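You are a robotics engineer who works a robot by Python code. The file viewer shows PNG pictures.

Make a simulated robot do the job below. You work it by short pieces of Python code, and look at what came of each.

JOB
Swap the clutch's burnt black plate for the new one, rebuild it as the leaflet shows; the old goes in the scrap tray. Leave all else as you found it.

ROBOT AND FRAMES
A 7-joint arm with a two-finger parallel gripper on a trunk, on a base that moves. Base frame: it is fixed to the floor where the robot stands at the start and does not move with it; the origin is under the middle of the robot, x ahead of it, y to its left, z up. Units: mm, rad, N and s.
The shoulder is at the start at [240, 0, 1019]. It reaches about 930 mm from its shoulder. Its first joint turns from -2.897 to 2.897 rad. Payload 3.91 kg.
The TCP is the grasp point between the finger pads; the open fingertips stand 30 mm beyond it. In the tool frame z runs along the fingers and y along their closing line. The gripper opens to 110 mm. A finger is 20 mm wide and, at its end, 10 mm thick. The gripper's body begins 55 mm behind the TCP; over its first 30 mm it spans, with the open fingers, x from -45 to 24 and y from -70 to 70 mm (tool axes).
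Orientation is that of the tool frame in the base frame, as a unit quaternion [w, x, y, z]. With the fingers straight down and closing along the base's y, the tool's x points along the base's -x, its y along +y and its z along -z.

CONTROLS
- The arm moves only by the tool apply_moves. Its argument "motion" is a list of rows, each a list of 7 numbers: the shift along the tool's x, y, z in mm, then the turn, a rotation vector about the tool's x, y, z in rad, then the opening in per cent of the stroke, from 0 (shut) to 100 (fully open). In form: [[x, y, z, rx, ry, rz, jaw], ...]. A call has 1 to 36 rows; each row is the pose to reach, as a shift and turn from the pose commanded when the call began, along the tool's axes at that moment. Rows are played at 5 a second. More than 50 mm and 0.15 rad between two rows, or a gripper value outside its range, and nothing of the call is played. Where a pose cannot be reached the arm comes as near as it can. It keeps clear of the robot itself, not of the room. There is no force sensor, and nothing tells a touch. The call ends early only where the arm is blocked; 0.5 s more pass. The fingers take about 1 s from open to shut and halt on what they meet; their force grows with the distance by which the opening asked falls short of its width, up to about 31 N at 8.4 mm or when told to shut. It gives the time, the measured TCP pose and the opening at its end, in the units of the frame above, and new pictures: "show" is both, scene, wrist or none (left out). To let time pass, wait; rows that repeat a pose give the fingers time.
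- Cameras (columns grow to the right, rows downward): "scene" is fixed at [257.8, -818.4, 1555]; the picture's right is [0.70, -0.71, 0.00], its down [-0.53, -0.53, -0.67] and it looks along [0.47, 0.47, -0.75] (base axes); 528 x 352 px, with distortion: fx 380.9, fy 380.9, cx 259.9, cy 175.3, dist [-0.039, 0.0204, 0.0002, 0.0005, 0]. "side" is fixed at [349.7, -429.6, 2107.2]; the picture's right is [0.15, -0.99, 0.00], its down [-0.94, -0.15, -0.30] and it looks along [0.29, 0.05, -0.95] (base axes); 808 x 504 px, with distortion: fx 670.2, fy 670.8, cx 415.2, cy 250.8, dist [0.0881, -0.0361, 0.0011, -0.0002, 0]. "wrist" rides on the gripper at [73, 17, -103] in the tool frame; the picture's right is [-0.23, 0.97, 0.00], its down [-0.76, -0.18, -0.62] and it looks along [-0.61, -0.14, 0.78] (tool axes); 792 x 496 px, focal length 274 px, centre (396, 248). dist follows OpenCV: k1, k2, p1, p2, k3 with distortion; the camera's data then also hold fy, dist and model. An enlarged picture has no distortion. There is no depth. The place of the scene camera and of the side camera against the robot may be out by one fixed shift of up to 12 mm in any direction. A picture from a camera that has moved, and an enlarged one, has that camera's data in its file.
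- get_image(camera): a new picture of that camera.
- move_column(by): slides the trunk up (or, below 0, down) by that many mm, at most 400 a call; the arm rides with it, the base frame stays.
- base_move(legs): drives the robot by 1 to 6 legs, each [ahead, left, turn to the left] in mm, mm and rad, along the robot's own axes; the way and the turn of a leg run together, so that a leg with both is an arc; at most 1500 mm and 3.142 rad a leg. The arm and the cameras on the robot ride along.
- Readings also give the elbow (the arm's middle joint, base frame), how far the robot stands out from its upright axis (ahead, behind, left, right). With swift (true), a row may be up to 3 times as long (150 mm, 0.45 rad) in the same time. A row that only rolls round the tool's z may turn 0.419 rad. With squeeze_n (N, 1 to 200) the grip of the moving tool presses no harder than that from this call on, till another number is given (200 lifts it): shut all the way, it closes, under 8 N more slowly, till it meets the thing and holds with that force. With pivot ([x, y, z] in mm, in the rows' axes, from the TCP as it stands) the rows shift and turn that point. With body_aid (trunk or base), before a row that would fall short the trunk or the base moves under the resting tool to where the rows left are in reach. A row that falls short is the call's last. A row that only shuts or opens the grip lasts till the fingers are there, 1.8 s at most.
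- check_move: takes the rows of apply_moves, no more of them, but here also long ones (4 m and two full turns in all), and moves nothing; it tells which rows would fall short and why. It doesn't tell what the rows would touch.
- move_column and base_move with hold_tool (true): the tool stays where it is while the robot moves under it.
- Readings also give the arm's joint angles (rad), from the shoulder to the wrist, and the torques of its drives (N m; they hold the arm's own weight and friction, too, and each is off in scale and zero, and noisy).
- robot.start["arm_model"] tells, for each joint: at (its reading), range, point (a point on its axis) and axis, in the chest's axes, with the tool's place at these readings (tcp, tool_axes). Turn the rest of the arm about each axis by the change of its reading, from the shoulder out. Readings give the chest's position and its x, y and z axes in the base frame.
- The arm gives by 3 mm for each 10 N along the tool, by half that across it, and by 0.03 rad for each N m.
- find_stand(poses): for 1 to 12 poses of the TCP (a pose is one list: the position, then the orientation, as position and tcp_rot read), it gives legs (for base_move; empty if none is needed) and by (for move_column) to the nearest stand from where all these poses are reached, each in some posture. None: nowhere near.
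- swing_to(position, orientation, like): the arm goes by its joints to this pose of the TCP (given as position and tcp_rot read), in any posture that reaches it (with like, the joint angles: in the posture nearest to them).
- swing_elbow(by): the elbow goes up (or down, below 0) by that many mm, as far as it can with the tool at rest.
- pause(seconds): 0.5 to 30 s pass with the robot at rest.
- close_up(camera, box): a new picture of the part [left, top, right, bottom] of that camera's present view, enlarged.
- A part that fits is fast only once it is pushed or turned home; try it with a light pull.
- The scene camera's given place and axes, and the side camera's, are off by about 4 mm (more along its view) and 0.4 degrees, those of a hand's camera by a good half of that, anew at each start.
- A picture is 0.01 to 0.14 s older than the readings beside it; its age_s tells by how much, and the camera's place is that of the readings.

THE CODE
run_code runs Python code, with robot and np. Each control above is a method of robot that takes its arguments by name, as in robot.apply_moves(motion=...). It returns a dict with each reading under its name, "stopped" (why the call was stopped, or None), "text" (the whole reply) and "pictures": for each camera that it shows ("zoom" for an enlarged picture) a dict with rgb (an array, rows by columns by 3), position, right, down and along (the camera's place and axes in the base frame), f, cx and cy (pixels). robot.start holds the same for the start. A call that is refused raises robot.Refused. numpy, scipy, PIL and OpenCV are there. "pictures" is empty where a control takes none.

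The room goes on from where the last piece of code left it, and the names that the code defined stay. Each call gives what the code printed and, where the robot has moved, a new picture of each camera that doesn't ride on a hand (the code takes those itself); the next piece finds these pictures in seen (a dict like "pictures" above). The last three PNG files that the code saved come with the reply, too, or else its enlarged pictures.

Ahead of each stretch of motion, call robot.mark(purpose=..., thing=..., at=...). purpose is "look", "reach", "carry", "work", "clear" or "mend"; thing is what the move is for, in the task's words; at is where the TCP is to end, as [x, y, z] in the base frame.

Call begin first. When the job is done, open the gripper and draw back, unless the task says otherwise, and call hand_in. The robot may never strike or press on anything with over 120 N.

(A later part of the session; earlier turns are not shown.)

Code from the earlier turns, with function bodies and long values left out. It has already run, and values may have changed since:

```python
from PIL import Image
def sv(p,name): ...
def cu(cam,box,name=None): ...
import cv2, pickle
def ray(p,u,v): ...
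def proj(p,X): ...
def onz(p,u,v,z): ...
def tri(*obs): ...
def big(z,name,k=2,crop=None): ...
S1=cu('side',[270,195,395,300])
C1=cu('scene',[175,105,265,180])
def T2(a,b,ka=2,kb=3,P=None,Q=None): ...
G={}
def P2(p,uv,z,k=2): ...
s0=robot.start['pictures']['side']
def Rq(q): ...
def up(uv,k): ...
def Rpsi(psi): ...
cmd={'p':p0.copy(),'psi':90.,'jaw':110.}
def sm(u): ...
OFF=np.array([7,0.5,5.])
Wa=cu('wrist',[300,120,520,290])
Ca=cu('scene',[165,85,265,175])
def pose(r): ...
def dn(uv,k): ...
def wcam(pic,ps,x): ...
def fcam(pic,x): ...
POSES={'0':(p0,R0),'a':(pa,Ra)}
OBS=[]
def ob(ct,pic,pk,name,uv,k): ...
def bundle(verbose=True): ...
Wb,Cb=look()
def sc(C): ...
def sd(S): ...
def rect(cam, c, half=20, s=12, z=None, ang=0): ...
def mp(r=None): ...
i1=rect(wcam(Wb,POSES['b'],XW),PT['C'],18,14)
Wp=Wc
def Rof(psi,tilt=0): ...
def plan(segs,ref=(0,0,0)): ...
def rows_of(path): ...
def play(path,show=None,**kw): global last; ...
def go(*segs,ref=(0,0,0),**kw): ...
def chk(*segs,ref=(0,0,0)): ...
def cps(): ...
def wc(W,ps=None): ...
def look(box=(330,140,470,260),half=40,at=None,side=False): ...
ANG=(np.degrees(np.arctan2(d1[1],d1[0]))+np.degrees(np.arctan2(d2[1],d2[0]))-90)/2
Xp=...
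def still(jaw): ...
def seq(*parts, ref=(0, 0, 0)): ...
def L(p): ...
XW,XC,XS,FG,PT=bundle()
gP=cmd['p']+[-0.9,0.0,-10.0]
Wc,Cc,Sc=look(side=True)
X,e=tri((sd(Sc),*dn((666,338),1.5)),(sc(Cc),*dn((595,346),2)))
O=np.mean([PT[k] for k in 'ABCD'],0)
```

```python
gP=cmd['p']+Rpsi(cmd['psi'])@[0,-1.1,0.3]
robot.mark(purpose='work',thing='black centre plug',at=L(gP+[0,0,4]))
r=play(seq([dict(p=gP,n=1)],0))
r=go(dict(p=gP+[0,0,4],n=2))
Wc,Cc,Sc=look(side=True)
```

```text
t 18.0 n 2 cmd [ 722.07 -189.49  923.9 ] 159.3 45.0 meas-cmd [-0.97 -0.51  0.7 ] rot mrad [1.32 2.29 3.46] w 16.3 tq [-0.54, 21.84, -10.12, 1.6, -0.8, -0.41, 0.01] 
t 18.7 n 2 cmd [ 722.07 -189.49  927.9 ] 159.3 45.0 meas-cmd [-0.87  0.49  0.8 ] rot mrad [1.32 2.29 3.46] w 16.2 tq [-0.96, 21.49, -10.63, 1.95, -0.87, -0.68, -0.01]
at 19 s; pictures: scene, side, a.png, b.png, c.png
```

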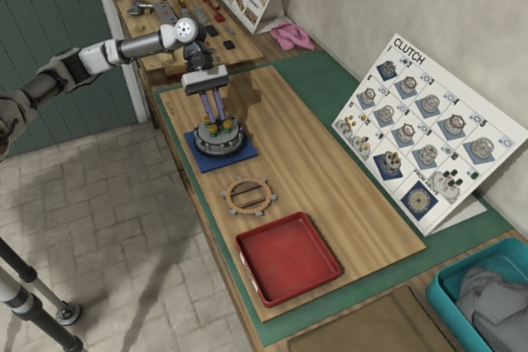

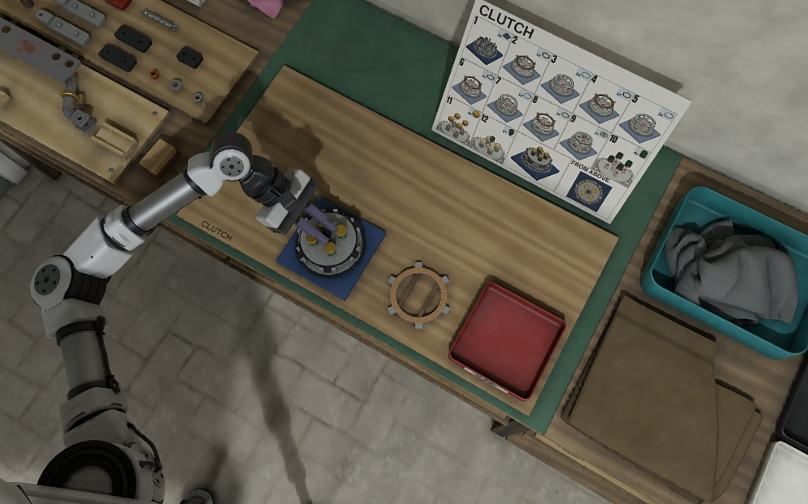

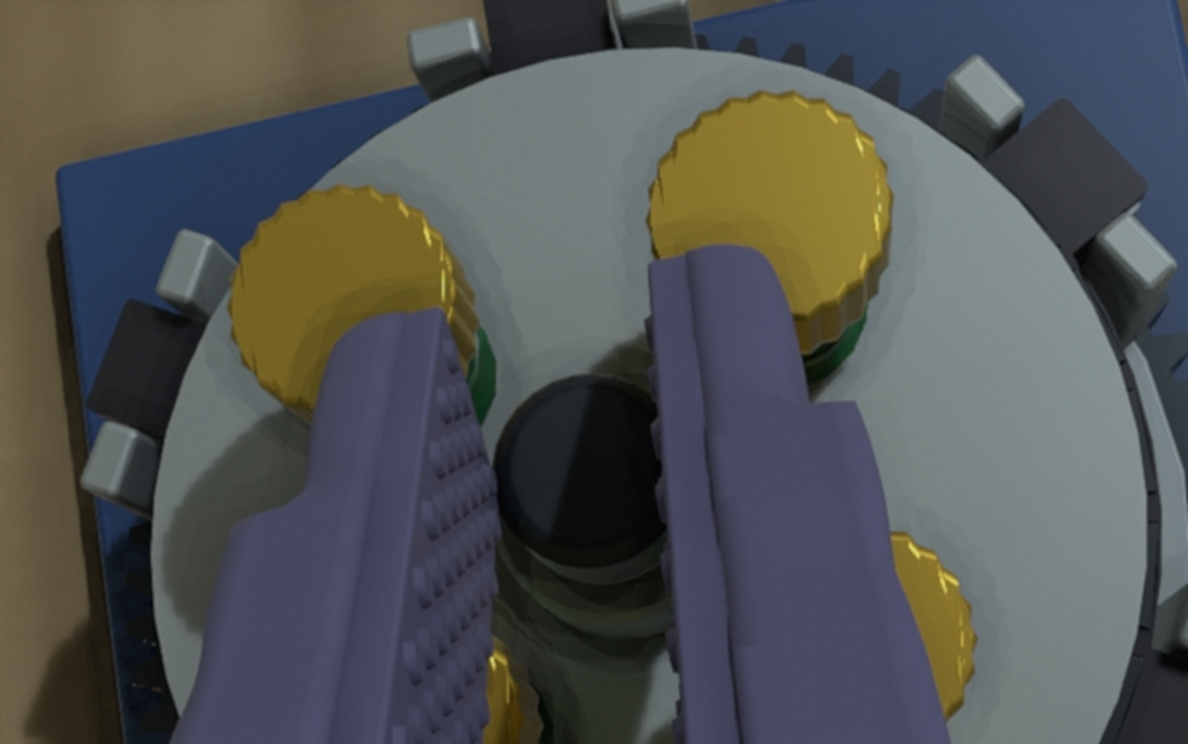

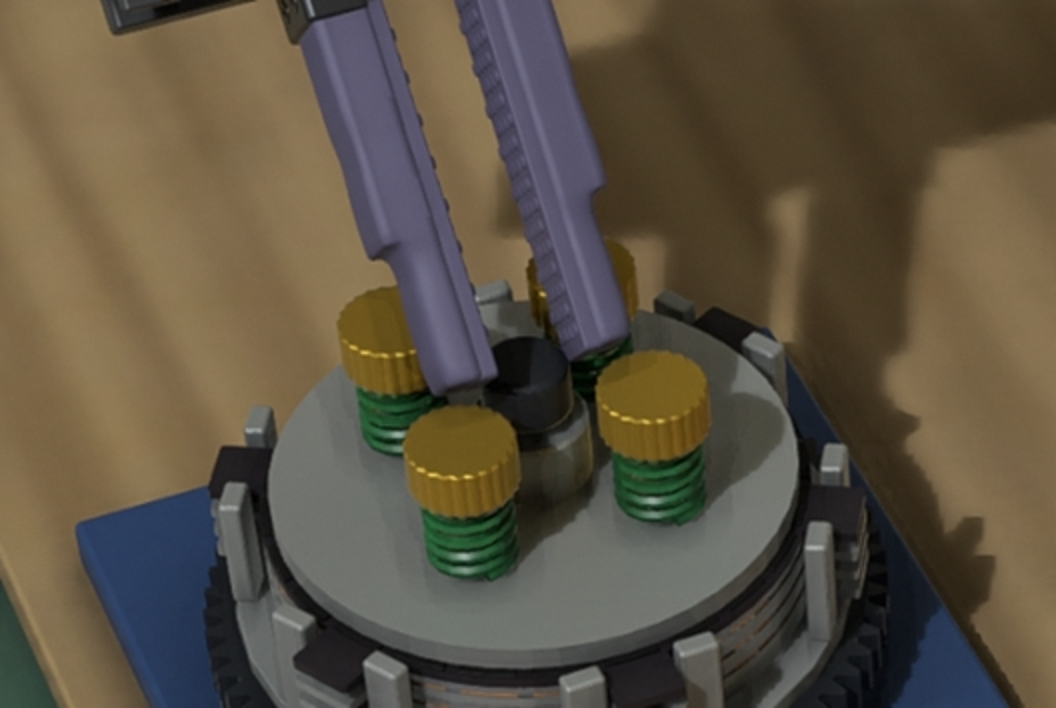

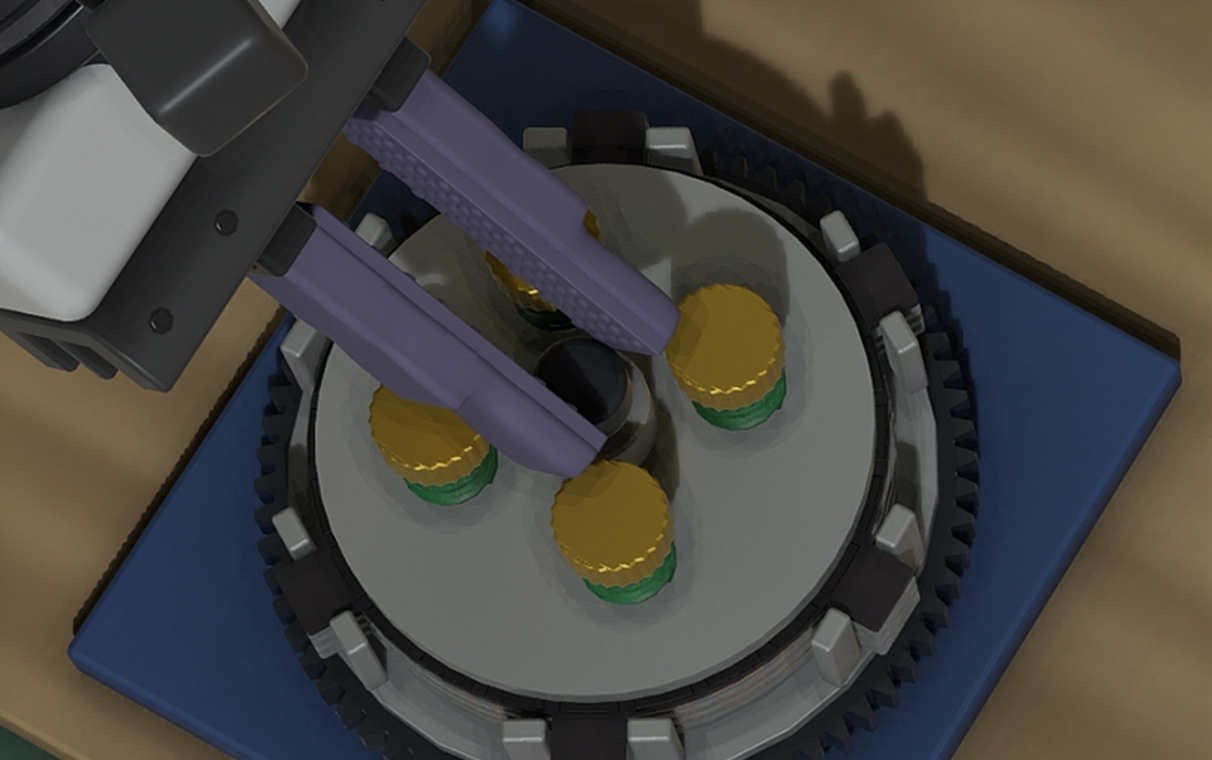

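```python
a=np.radians(ANG-45); E1=np.array([np.cos(a),np.sin(a),0]); E2=np.array([-np.sin(a),np.cos(a),0])
def onvert(cam,uv,xy):
    o,d=ray(cam,*uv); t=(np.array(xy[:2])-o[:2])@d[:2]/(d[:2]@d[:2]); return o+t*d
print('base bottom',onvert(sc(C1),dn((539,973),3),PT['bb']),onvert(sc(C1),dn((1331,718),3),PT['br']))
print('board corner',tri((sc(Ca),*dn((133,101),3)),(sd(s0),177,216)))
parkP=gP-45*E1+125*E2
segs=[dict(p=gP+[0,0,48],n=6),dict(p=parkP+[0,0,48],n=8,ov=2),dict(p=parkP+[0,0,-40],n=7,ov=3)]
chk(*segs); path=plan(segs); print(np.array([np.r_[(e[0]-gP)@E1,(e[0]-gP)@E2,(e[0]-gP)[2]] for e in path]))
```

```text
base bottom [ 614.36 -249.44  815.44] [ 762.21 -304.79  815.44]
board corner (array([734.58, 116.74, 814.95]), [1.24, 1.24])
every row is in reach
[[  0.     0.     7.26]
 [  0.     0.    15.41]
 [  0.     0.    26.  ]
 [  0.     0.    36.59]
 [ -1.93   5.37  44.74]
 [ -7.03  19.53  48.  ]
 [-14.24  39.55  48.  ]
 [-22.5   62.5   48.  ]
 [-30.76  85.45  48.  ]
 [-37.97 105.47  43.13]
 [-43.07 119.63  30.55]
 [-45.   125.    13.36]
 [-45.   125.    -5.36]
 [-45.   125.   -22.55]
 [-45.   125.   -35.13]
 [-45.   125.   -40.  ]]
at 19 s; pictures: scene, side
```

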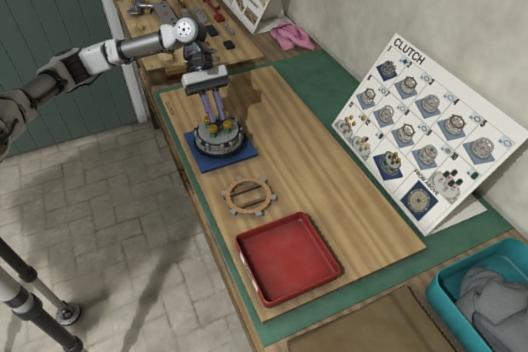

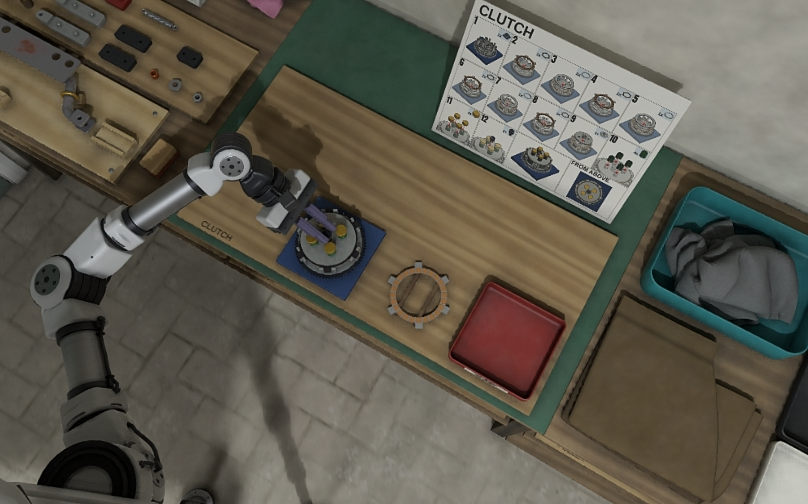

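```python
ZB=815.2
robot.mark(purpose='carry',thing='black centre plug',at=L(parkP+[0,0,-60]))
r=play(path); print(r['elbow'])
Wc,Cc,Sc=look(side=True)
```

```text
t 22.3 n 16 cmd [724.19 -56.65 883.9 ] 159.3 45.0 meas-cmd [ 0.11  0.35 -0.9 ] rot mrad [1.32 2.29 3.46] w 16.2 tq [-0.1, 20.86, -9.63, 2.15, -0.87, -0.4, 0.06] 
[475.4, 256.7, 928.3]
at 22 s; pictures: scene, side, a.png, b.png, c.png
```

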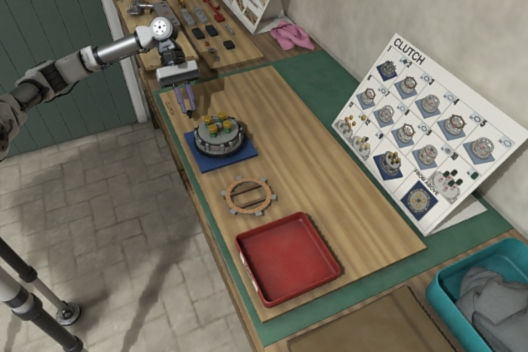

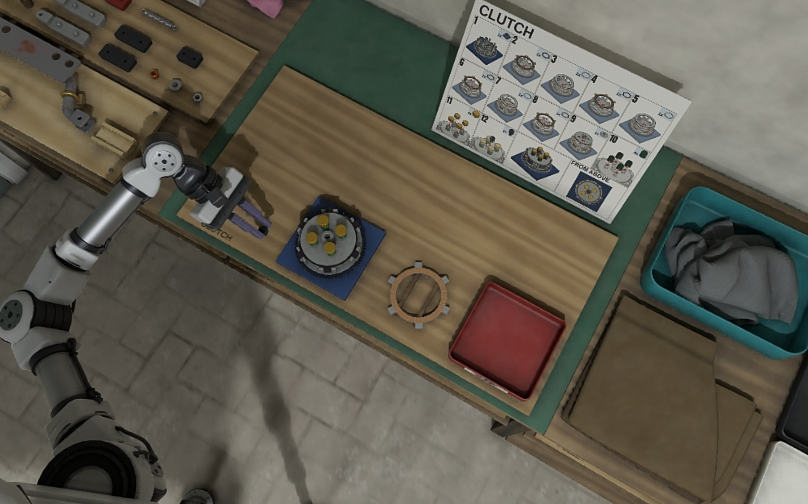

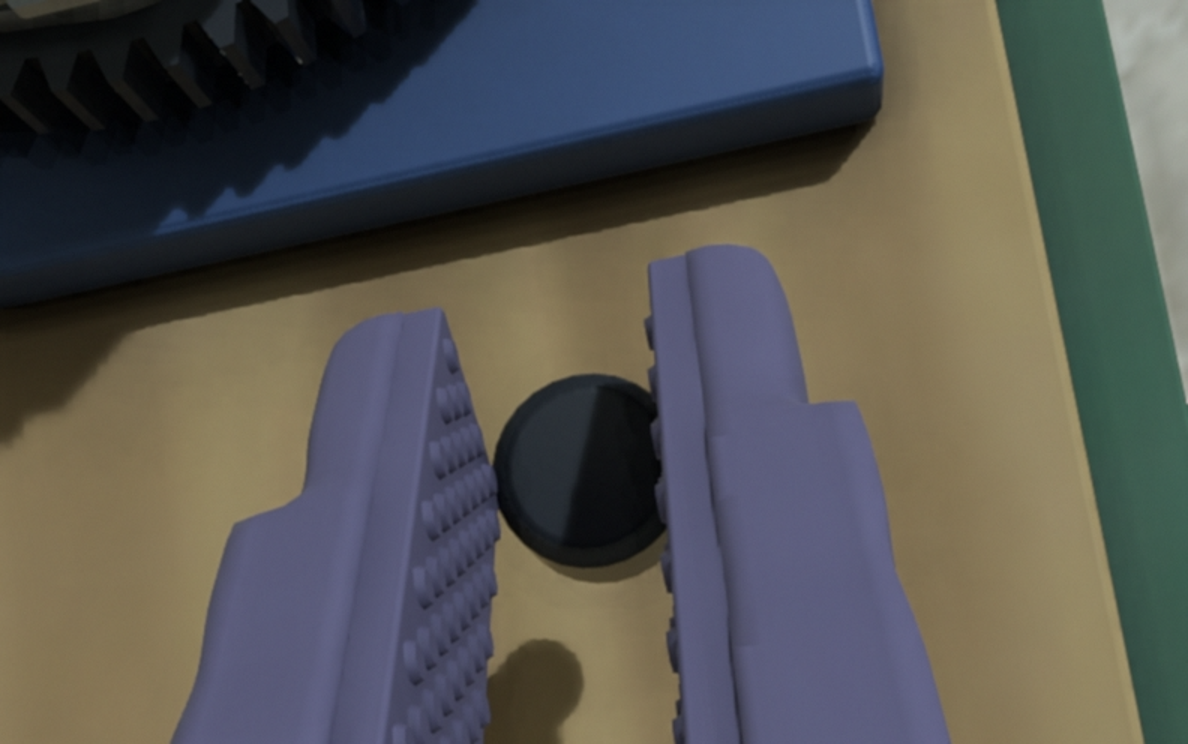

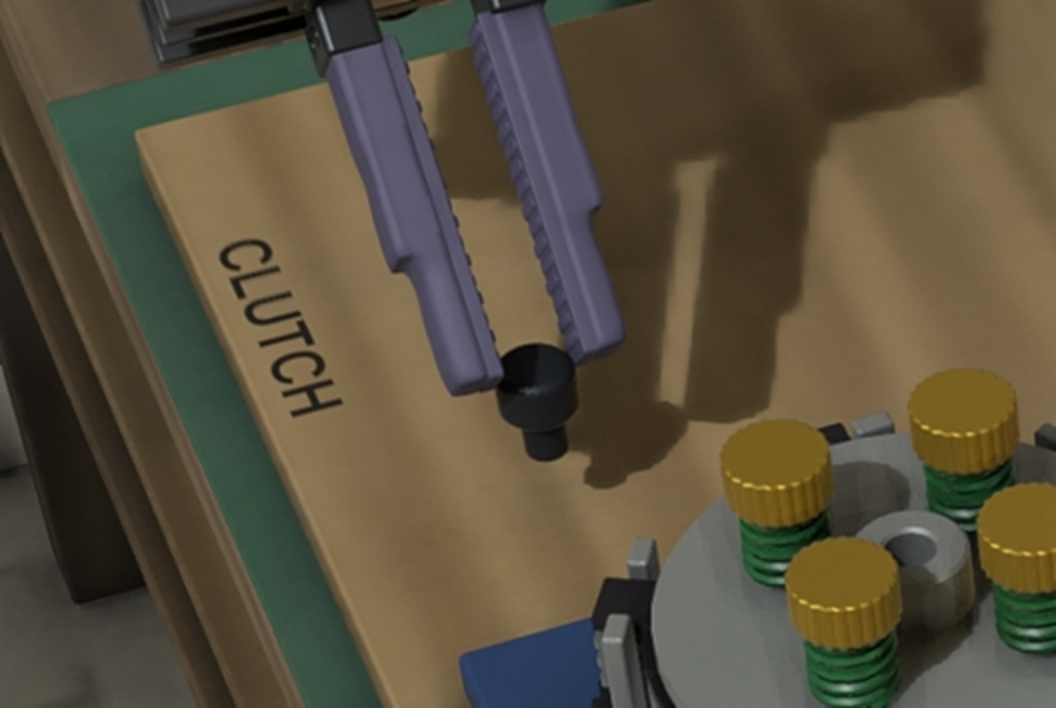

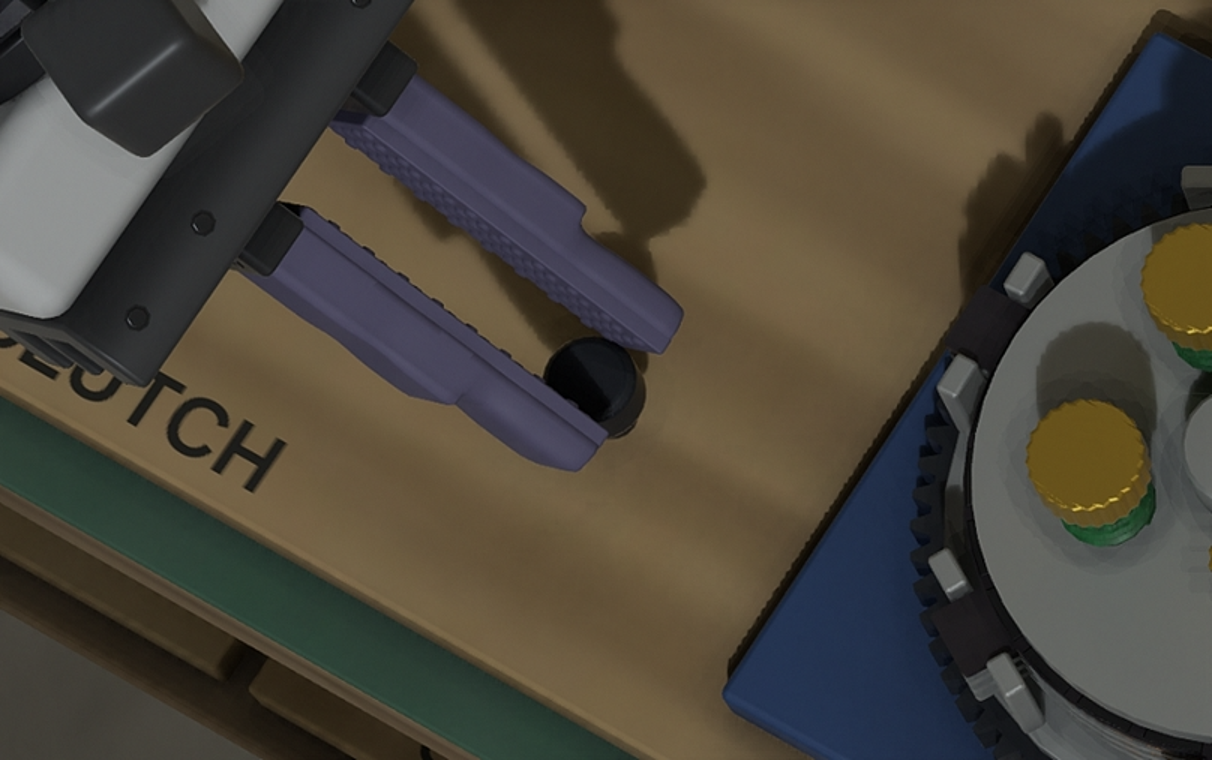

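```python
Xt,e=tri((sc(Cc),*dn((537,370),2)),(sd(Sc),*dn((590,380),1.5))); print('top',Xt,e, 'expected',PT['plug']+cmd['p']-gP)
print('stem end',onvert(sc(Cc),dn((545,446),2),Xt))
print(up(proj(sc(Cc),[Xt+[0,0,-24]]),2))
# plate top and boss top
Sx=cu('side',[290,210,370,275]); Cx=cu('scene',[190,110,250,160]); big(Sx,'a.png',1.5); big(Cx,'b.png',2)
```

```text
top [719.42 -70.5  856.39] [0.5, 0.5] expected [718.45 -69.62 858.25]
stem end [718.88 -70.16 835.63]
[[549.9  457.21]]
at 22 s; pictures: a.png, b.png
```

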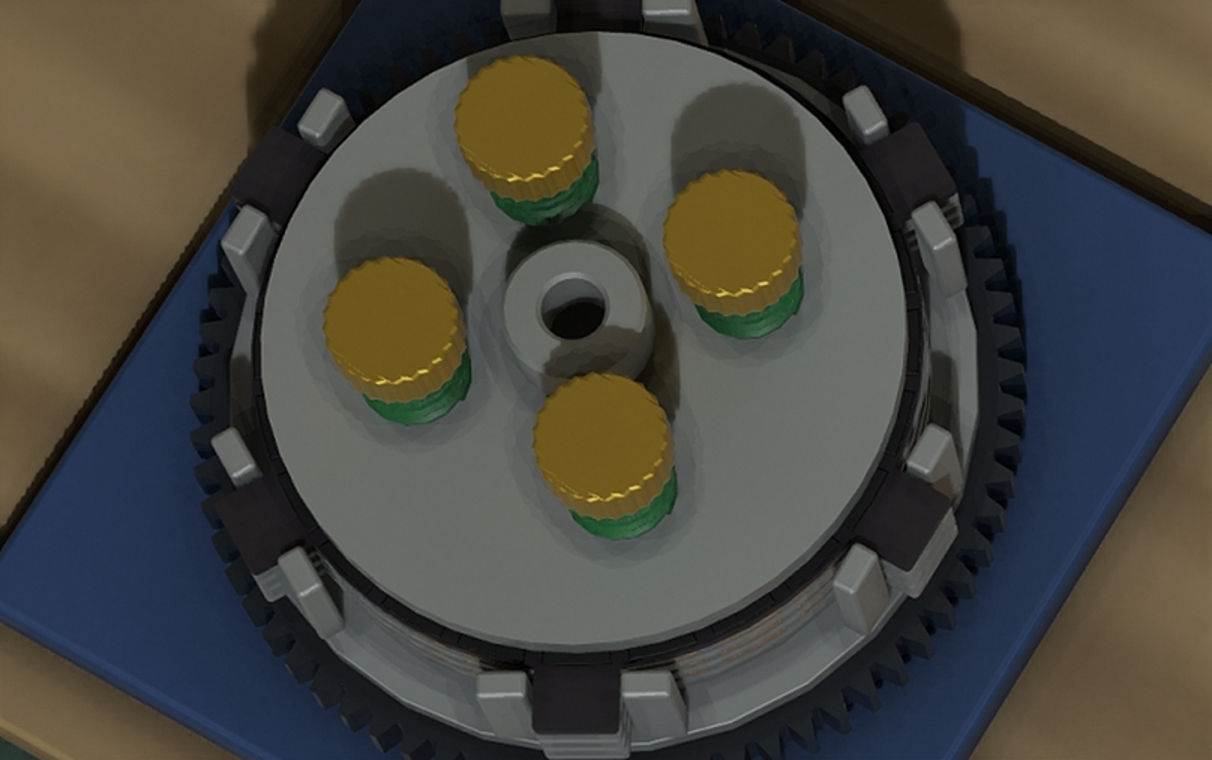

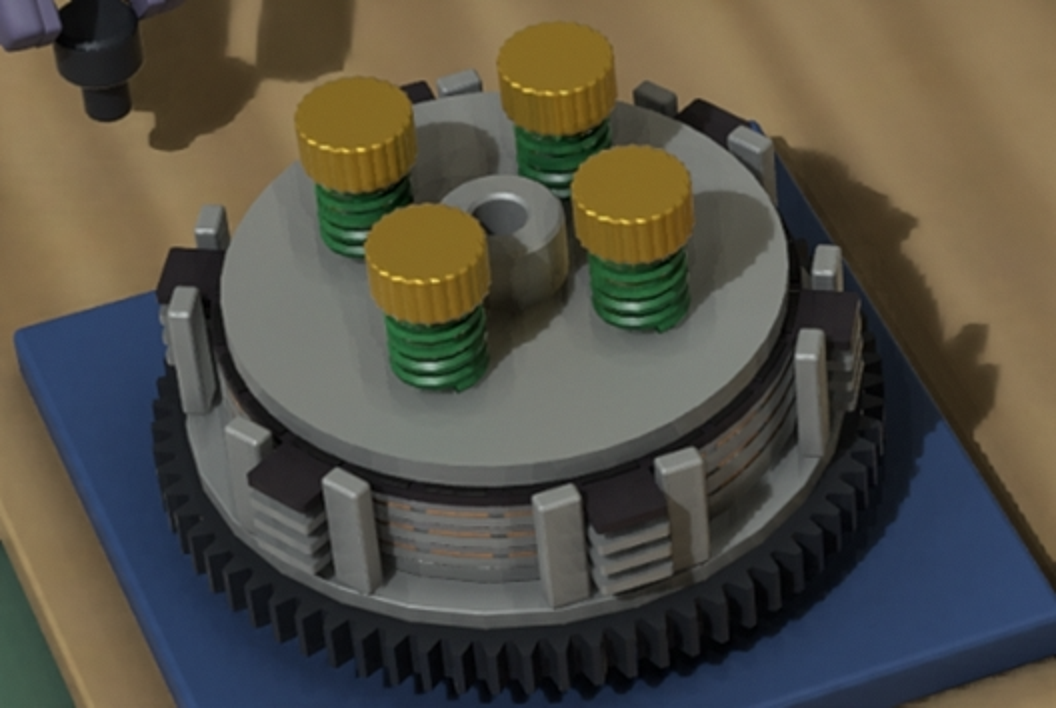

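```python
setP=cmd['p']+[0,0,-20.5]
robot.mark(purpose='carry',thing='black centre plug',at=L(setP))
r=go(dict(p=setP,n=5))
Wc,Cc,Sc=look(side=True)
```

```text
t 23.7 n 5 cmd [724.19 -56.65 863.4 ] 159.3 45.0 meas-cmd [-0.09  0.75 -0.4 ] rot mrad [1.32 2.29 3.46] w 16.2 tq [-0.78, 20.95, -9.87, 2.47, -0.94, -0.24, 0.05]
at 24 s; pictures: scene, side, a.png, b.png, c.png
```

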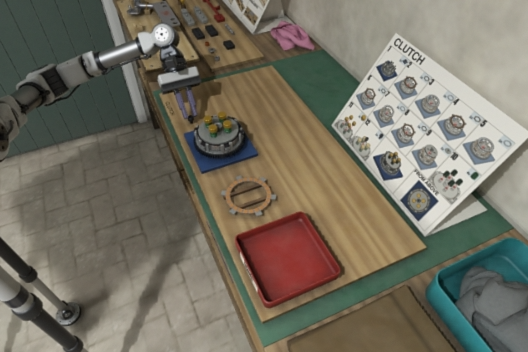

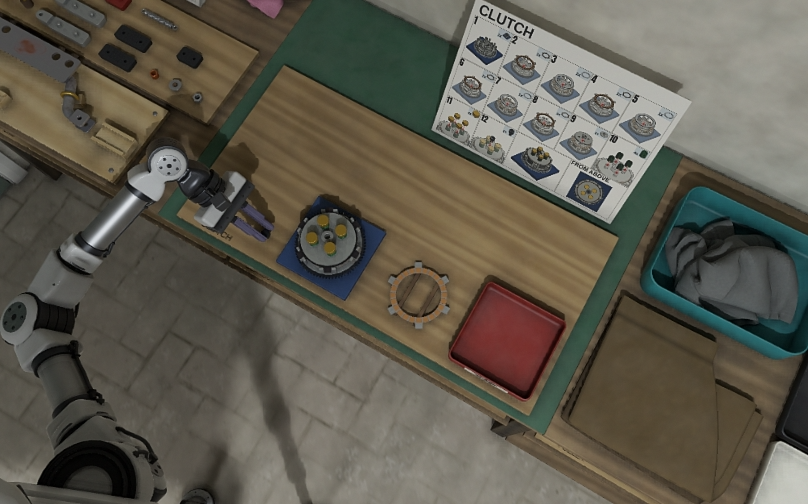

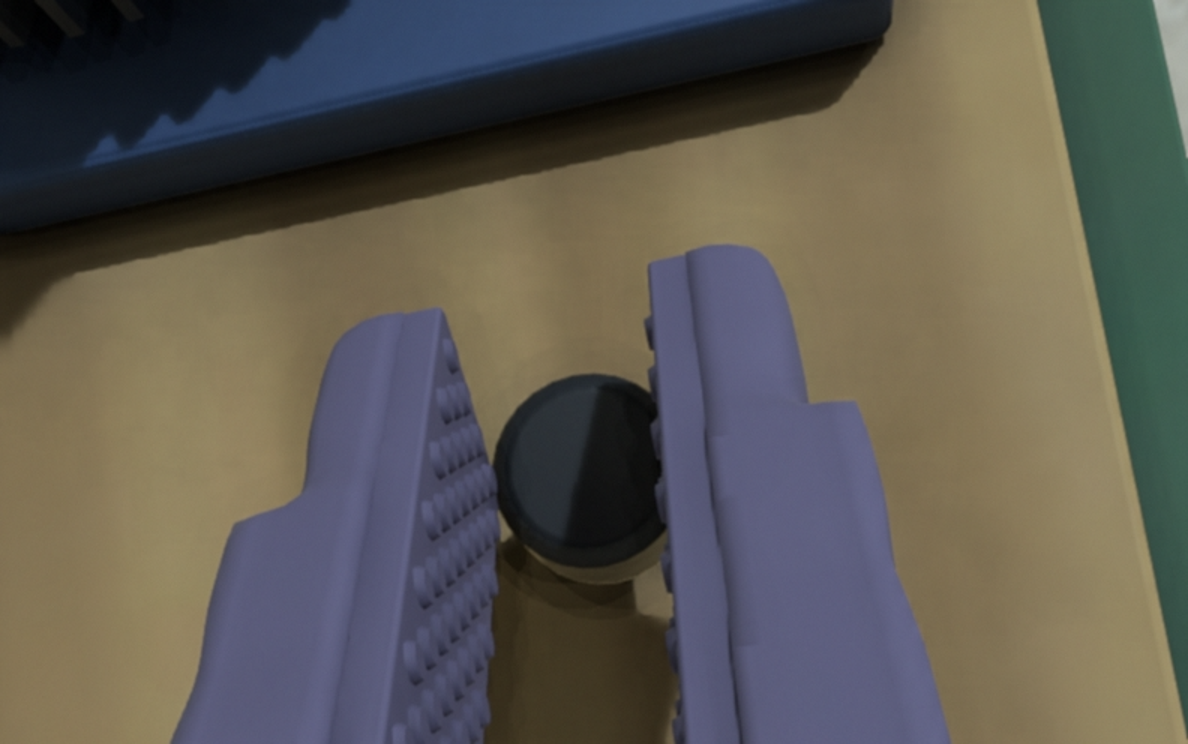

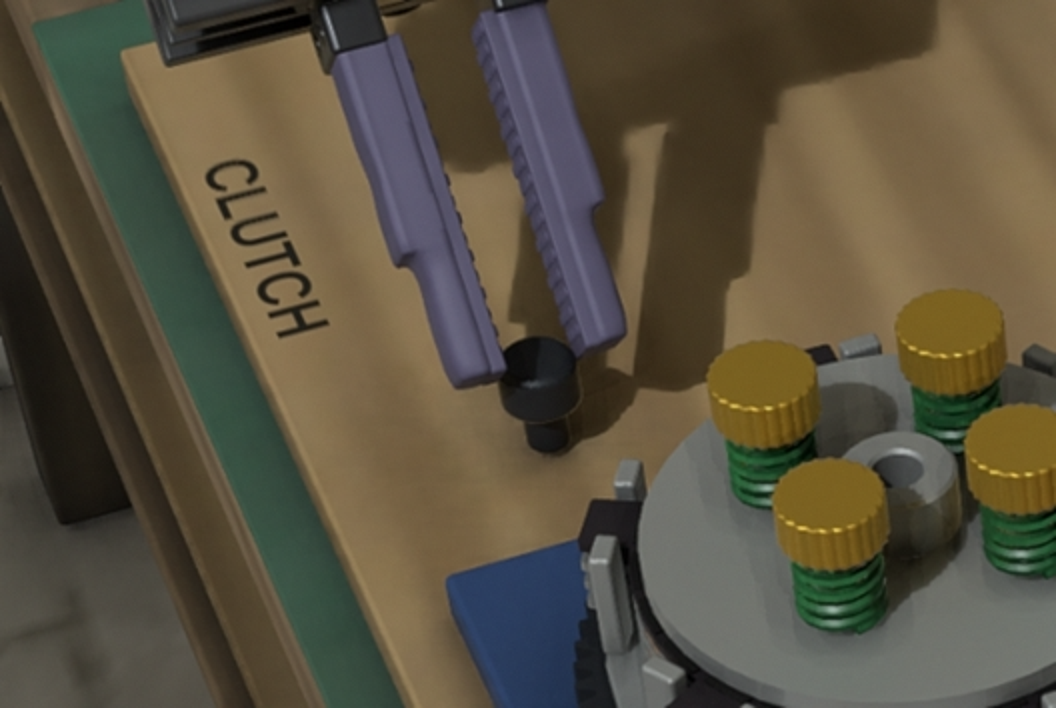

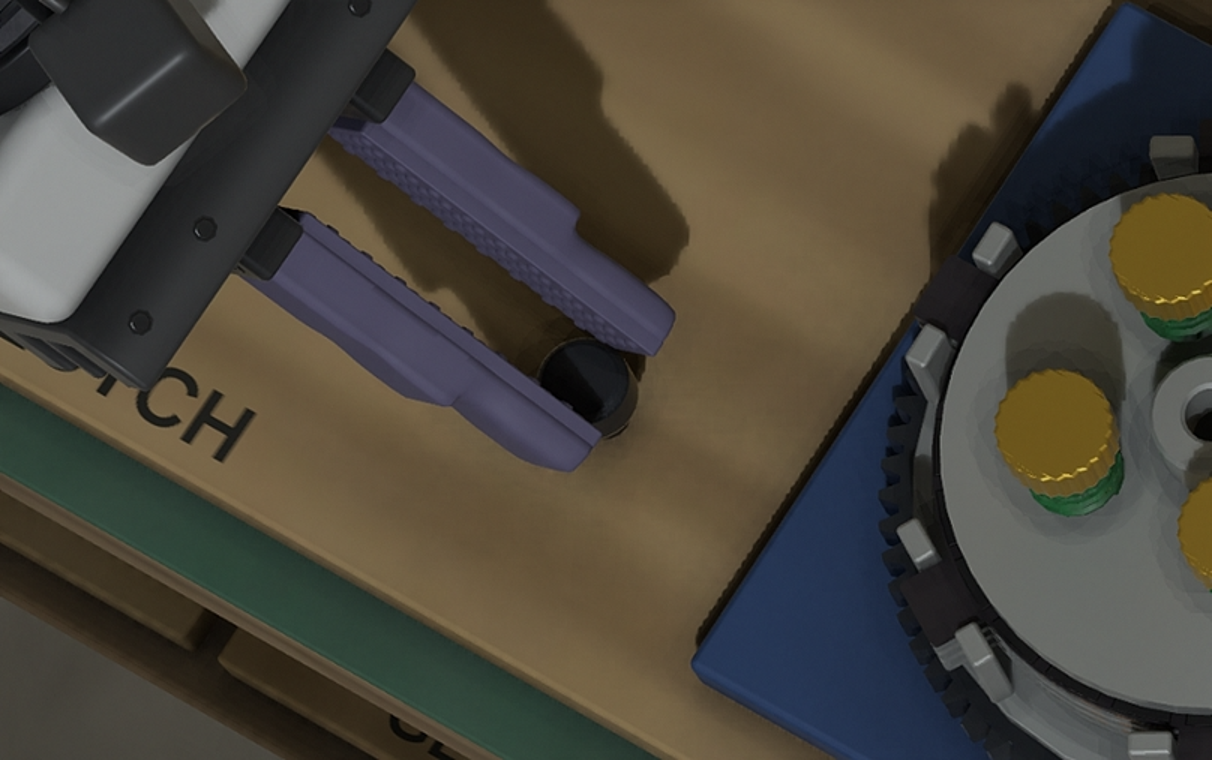

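```python
robot.mark(purpose='clear',thing='black centre plug',at=L(setP+[0,0,30]))
r=play(seq(29))
gC=PT['C']+[0,0,20]; print(gC)
robot.mark(purpose='reach',thing='gold spring cap (near one)',at=L(gC))
TIP=(0,0,30)
t0=cmd['p']+cps()[1]@TIP
hv=gC+[0,0,-30+22]
segs=[dict(p=np.r_[t0[:2],935],n=6),dict(p=np.r_[hv[:2],935],psi=114,tilt=0,n=12,ov=4),dict(p=hv,n=4,ov=2)]
path=plan(segs,TIP); print(np.array([np.r_[e[0]+Rof(e[1],e[3])@TIP-O,e[1],e[3]] for e in path]))
r=play(path)
Wc,Cc=look()
Image.fromarray(rect(wc(Wc),PT['C'],18,14)).save('c.png')
```

```text
t 24.5 n 1 cmd [724.19 -56.65 863.4 ] 159.3 45.0 meas-cmd [-0.09  0.85 -0.4 ] rot mrad [1.32 2.29 3.46] w 29.6 tq [-0.71, 21.4, -9.95, 2.82, -0.93, -0.19, 0.01] 
[ 690.87 -214.05  923.85]
[[  0.33 126.07 -54.75 159.29  45.  ]
 [  0.33 126.07 -37.56 159.29  45.  ]
 [ -0.18 123.36 -15.22 158.4   44.11]
 [ -1.58 115.88   7.12 155.93  41.67]
 [ -3.7  104.58  24.31 152.21  37.97]
 [ -6.36  90.41  31.18 147.55  33.33]
 [ -9.38  74.33  31.18 142.25  28.07]
 [-12.58  57.29  31.18 136.64  22.5 ]
 [-15.77  40.25  31.18 131.04  16.93]
 [-18.79  24.17  31.18 125.74  11.67]
 [-21.45  10.    31.18 121.08   7.03]
 [-23.57  -1.3   31.18 117.35   3.33]
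 [-24.97  -8.78  28.19 114.89   0.89]
 [-25.48 -11.49  21.61 114.     0.  ]
 [-25.48 -11.49  15.03 114.     0.  ]
 [-25.48 -11.49  12.03 114.     0.  ]]
t 28.0 n 16 cmd [ 690.87 -214.05  945.85] 114.0 0.0 meas-cmd [1.13 0.45 0.85] rot mrad [-3.62  7.41  0.23] w 29.6 tq [-0.46, 20.33, -10.18, -2.03, -0.1, 0.13, 0.07]
at 28 s; pictures: scene, side, a.png, b.png, c.png
```

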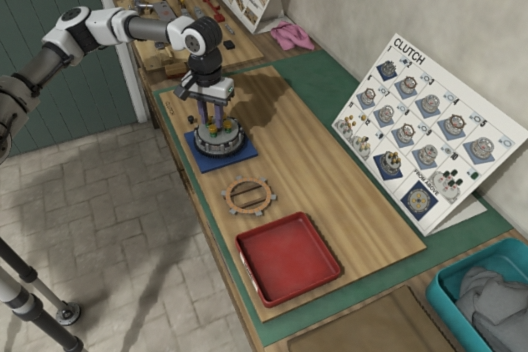

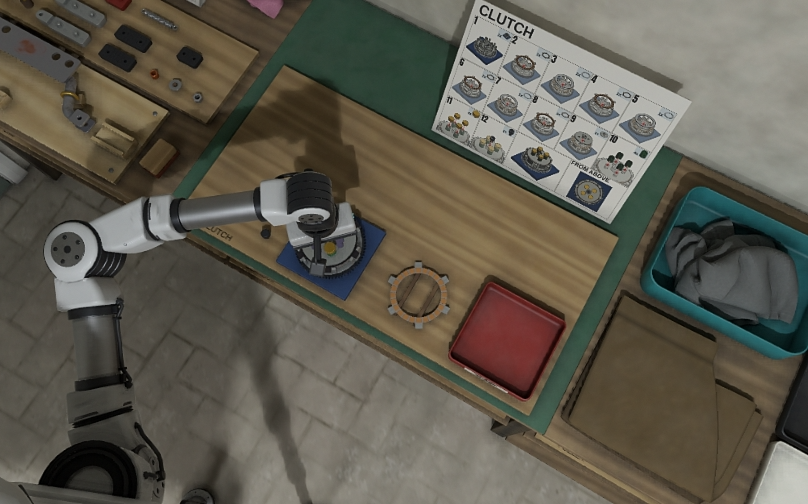

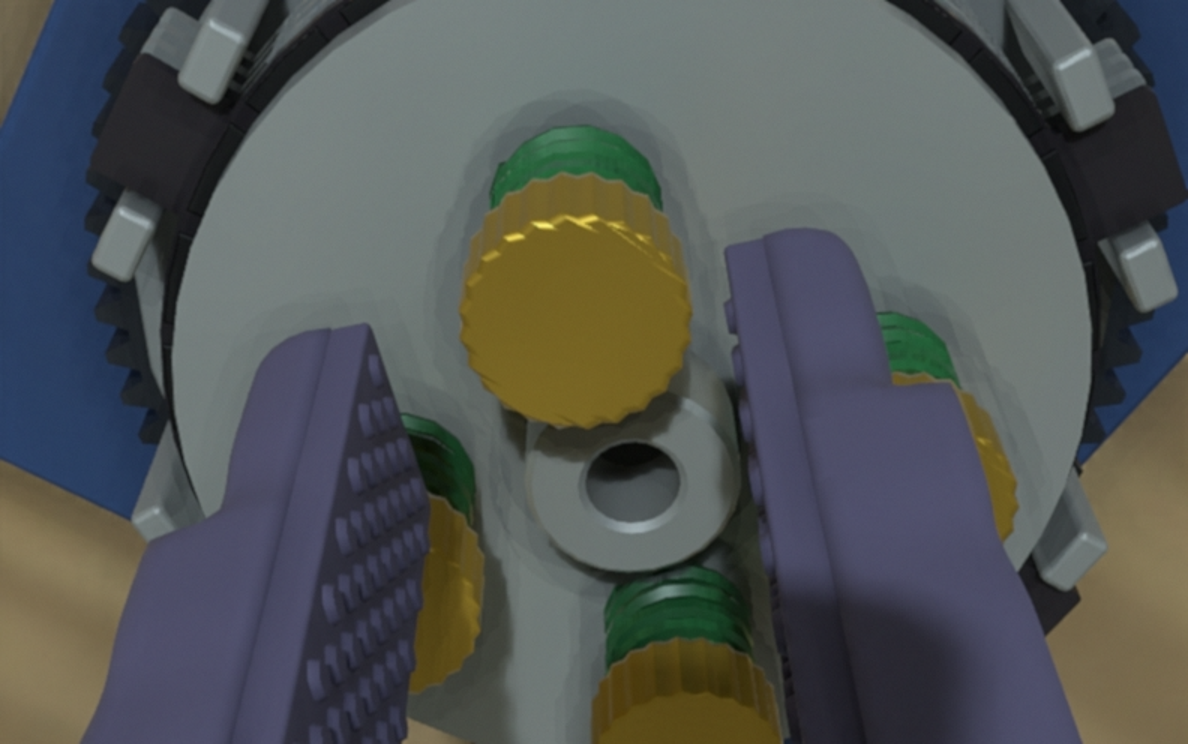

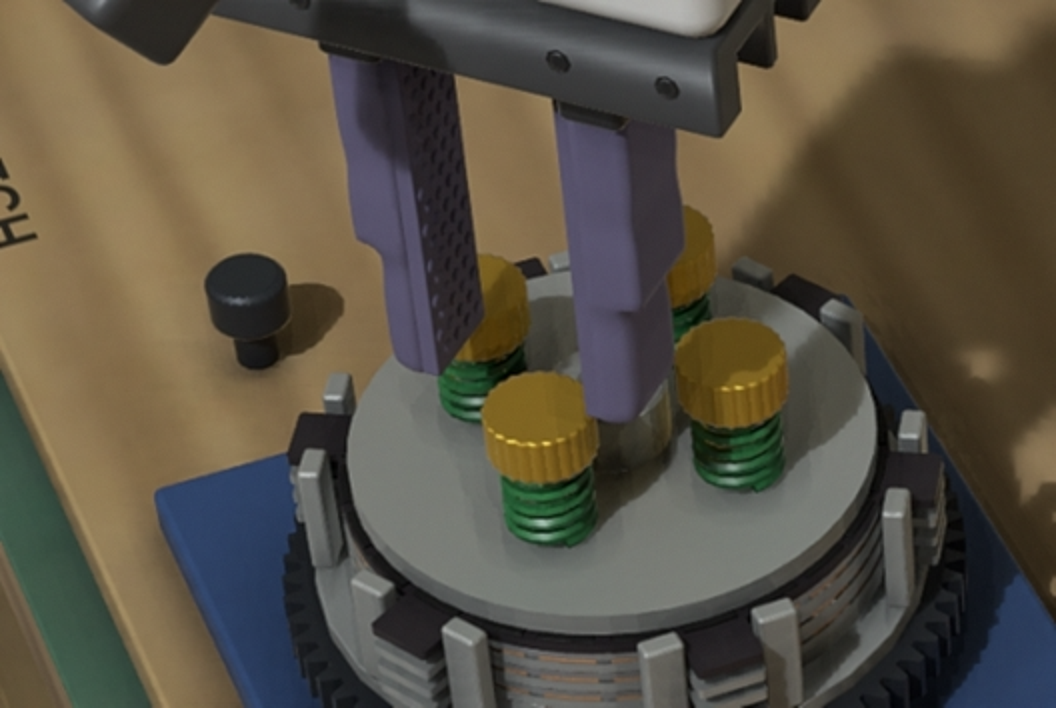

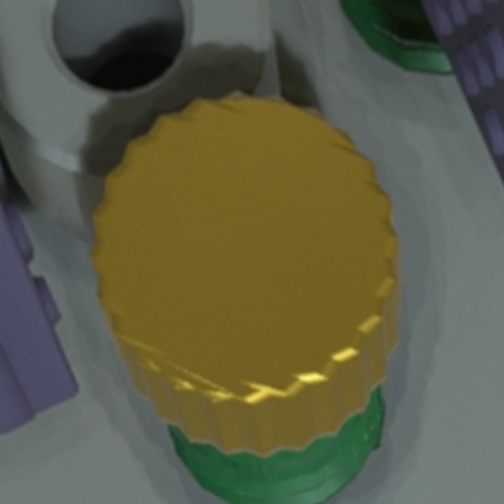

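```python
gC=PT['C']+[0.3,0.4,19.5]
robot.mark(purpose='reach',thing='gold spring cap (near one)',at=L(gC))
r=play(seq([dict(p=gC,n=4)],0))
robot.mark(purpose='work',thing='gold spring cap (near one)',at=L(gC))
r=go(dict(psi=114+37,p=gC+[0,0,0.5],n=6))
Wc,Cc=look()
i2=rect(wcam(Wc,(cmd['p'],Rq(r['tcp_rot'])),XW),PT['C'],18,14); i4=rect(sc(Cc),PT['C'],18,14); i3=rect(sc(Cb),PT['C'],18,14)
Image.fromarray(np.vstack([np.hstack([i1,i2]),np.hstack([i3,i4])])).save('c.png')
```

```text
t 29.8 n 5 cmd [ 691.17 -213.65  923.35] 114.0 0.0 meas-cmd [-1.07  0.45 -0.35] rot mrad [0.   0.   2.19] w 20.1 tq [-1.23, 20.39, -10.05, -1.13, -0.16, 0.46, 0.0] 
t 32.0 n 6 cmd [ 691.17 -213.65  923.85] 151.0 0.0 meas-cmd [-1.27 -0.05 -0.75] rot mrad [ 0.    0.   -5.77] w 20.2 tq [-1.18, 23.2, -12.74, -2.74, -0.01, 0.15, -0.36]
at 32 s; pictures: scene, side, a.png, b.png, c.png
```

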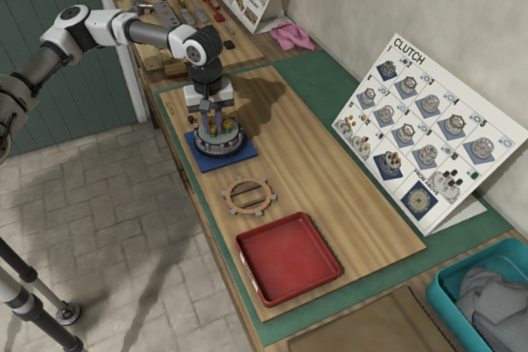

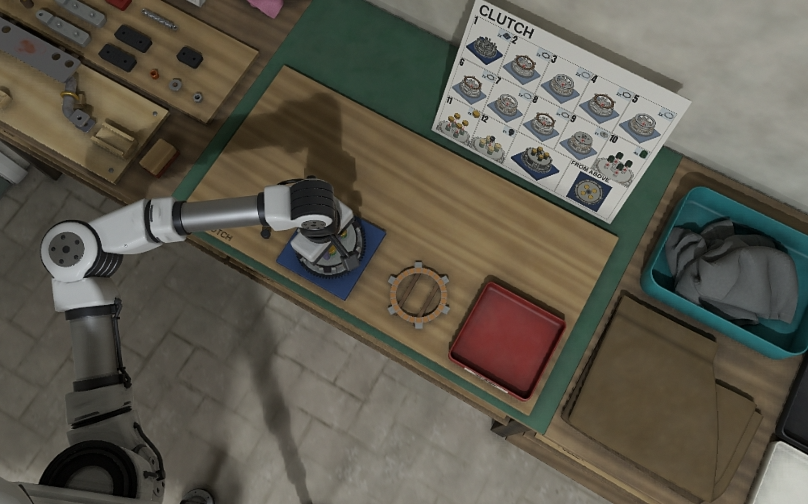

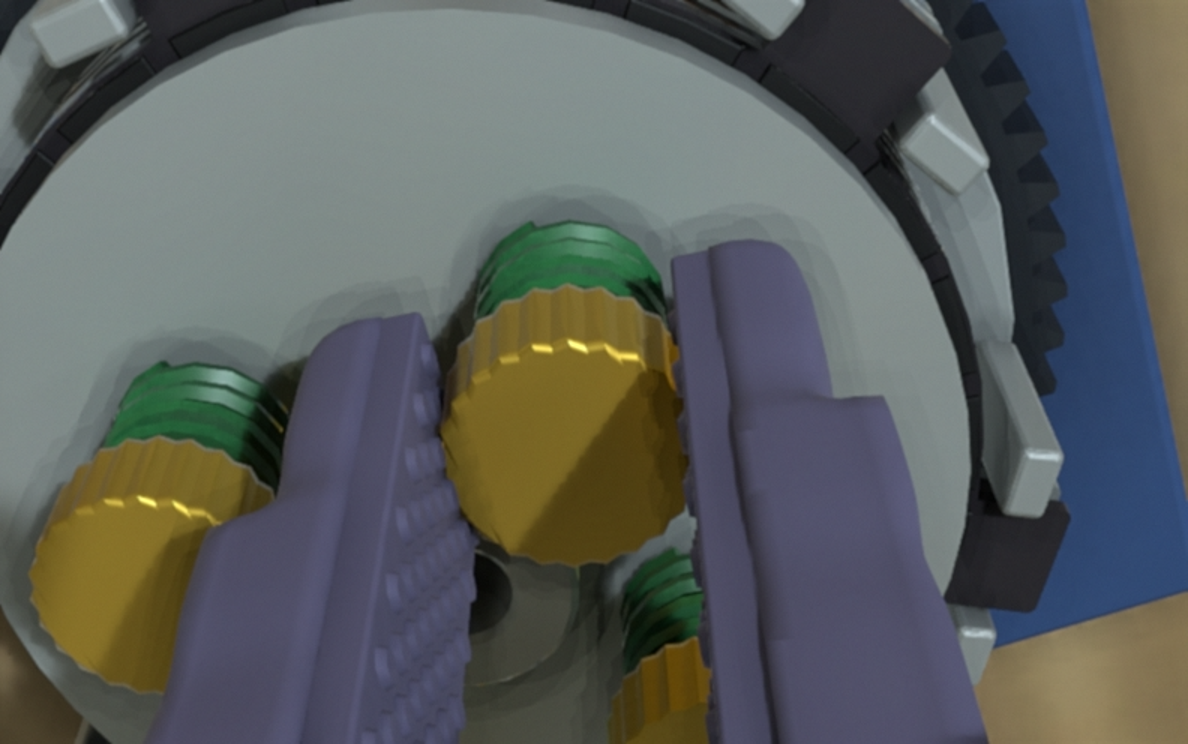

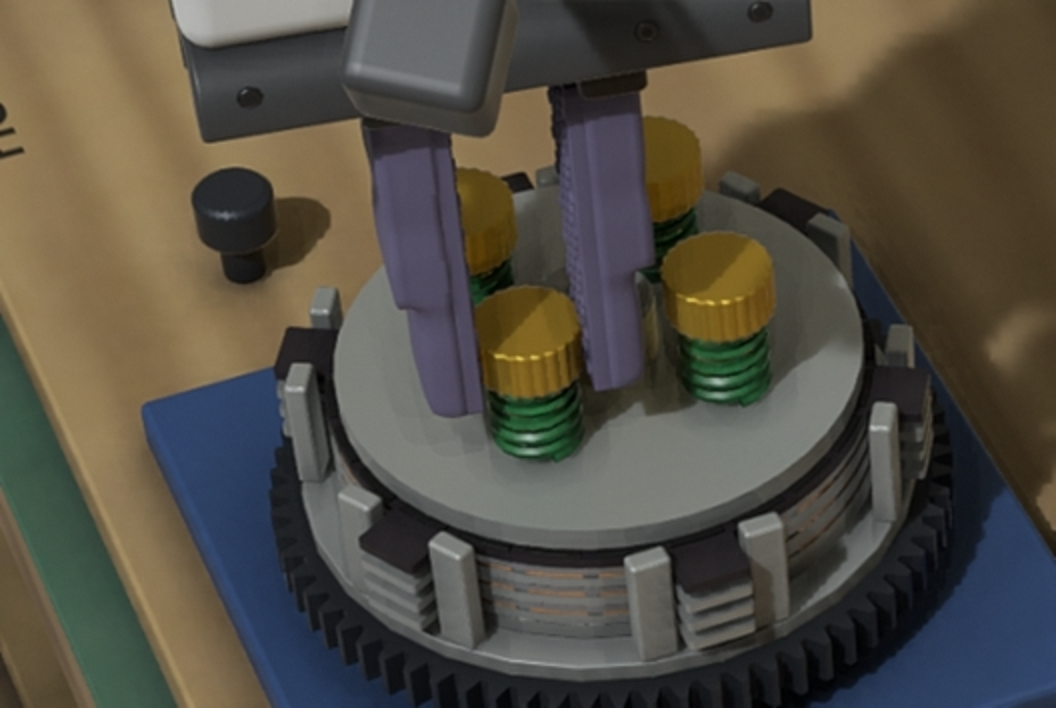

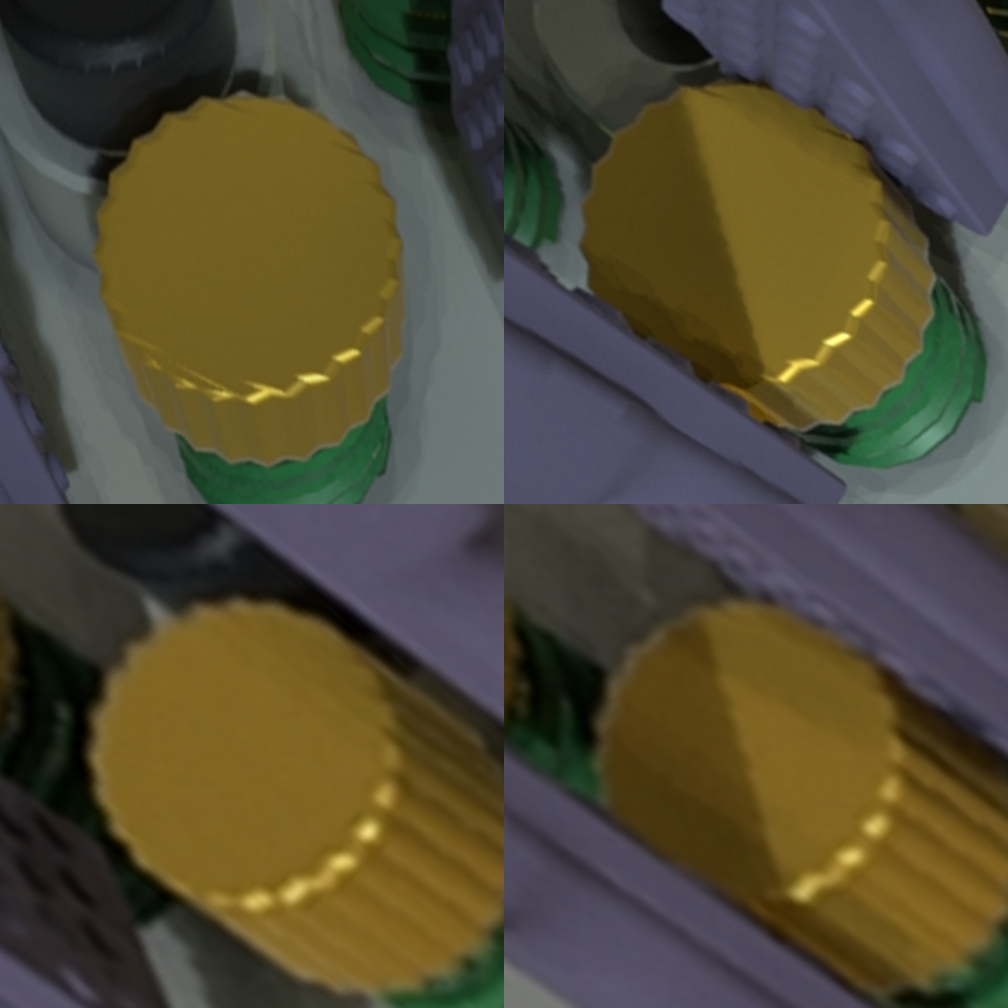

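```python
def enh(im):
    g=im.astype(np.float32); g=g[...,0]*.6+g[...,1]*.4
    d=cv2.GaussianBlur(g,(0,0),1.2)-cv2.GaussianBlur(g,(0,0),7)
    return np.clip(128+d*16,0,255).astype(np.uint8)
Wz=cu('wrist',[375,165,425,215])
a1=rect(wcam(Wb,POSES['b'],XW),PT['C']+[0,0.3,0],14,24); a2=rect(wcam(Wz,(cmd['p'],Rq(last['tcp_rot'])),XW),PT['C']+[1.4,1.6,0],14,24)
a3=rect(wcam(Wp,(gC,Rpsi(143.5)),XW),PT['C']+[0,0,0],14,24)
Image.fromarray(np.hstack([enh(a1),enh(a3),enh(a2)])).save('a.png')
Cz=cu('scene',[200,118,230,142]); 
b1=rect(sc(C1),PT['C'],14,24); b2=rect(sc(Cz),PT['C'],14,24); b3=rect(sc(Cx),PT['C'],14,24)
Image.fromarray(np.hstack([b1,b3,b2])).save('b.png')
```

```text
at 32 s; pictures: none, as the robot has not moved
```

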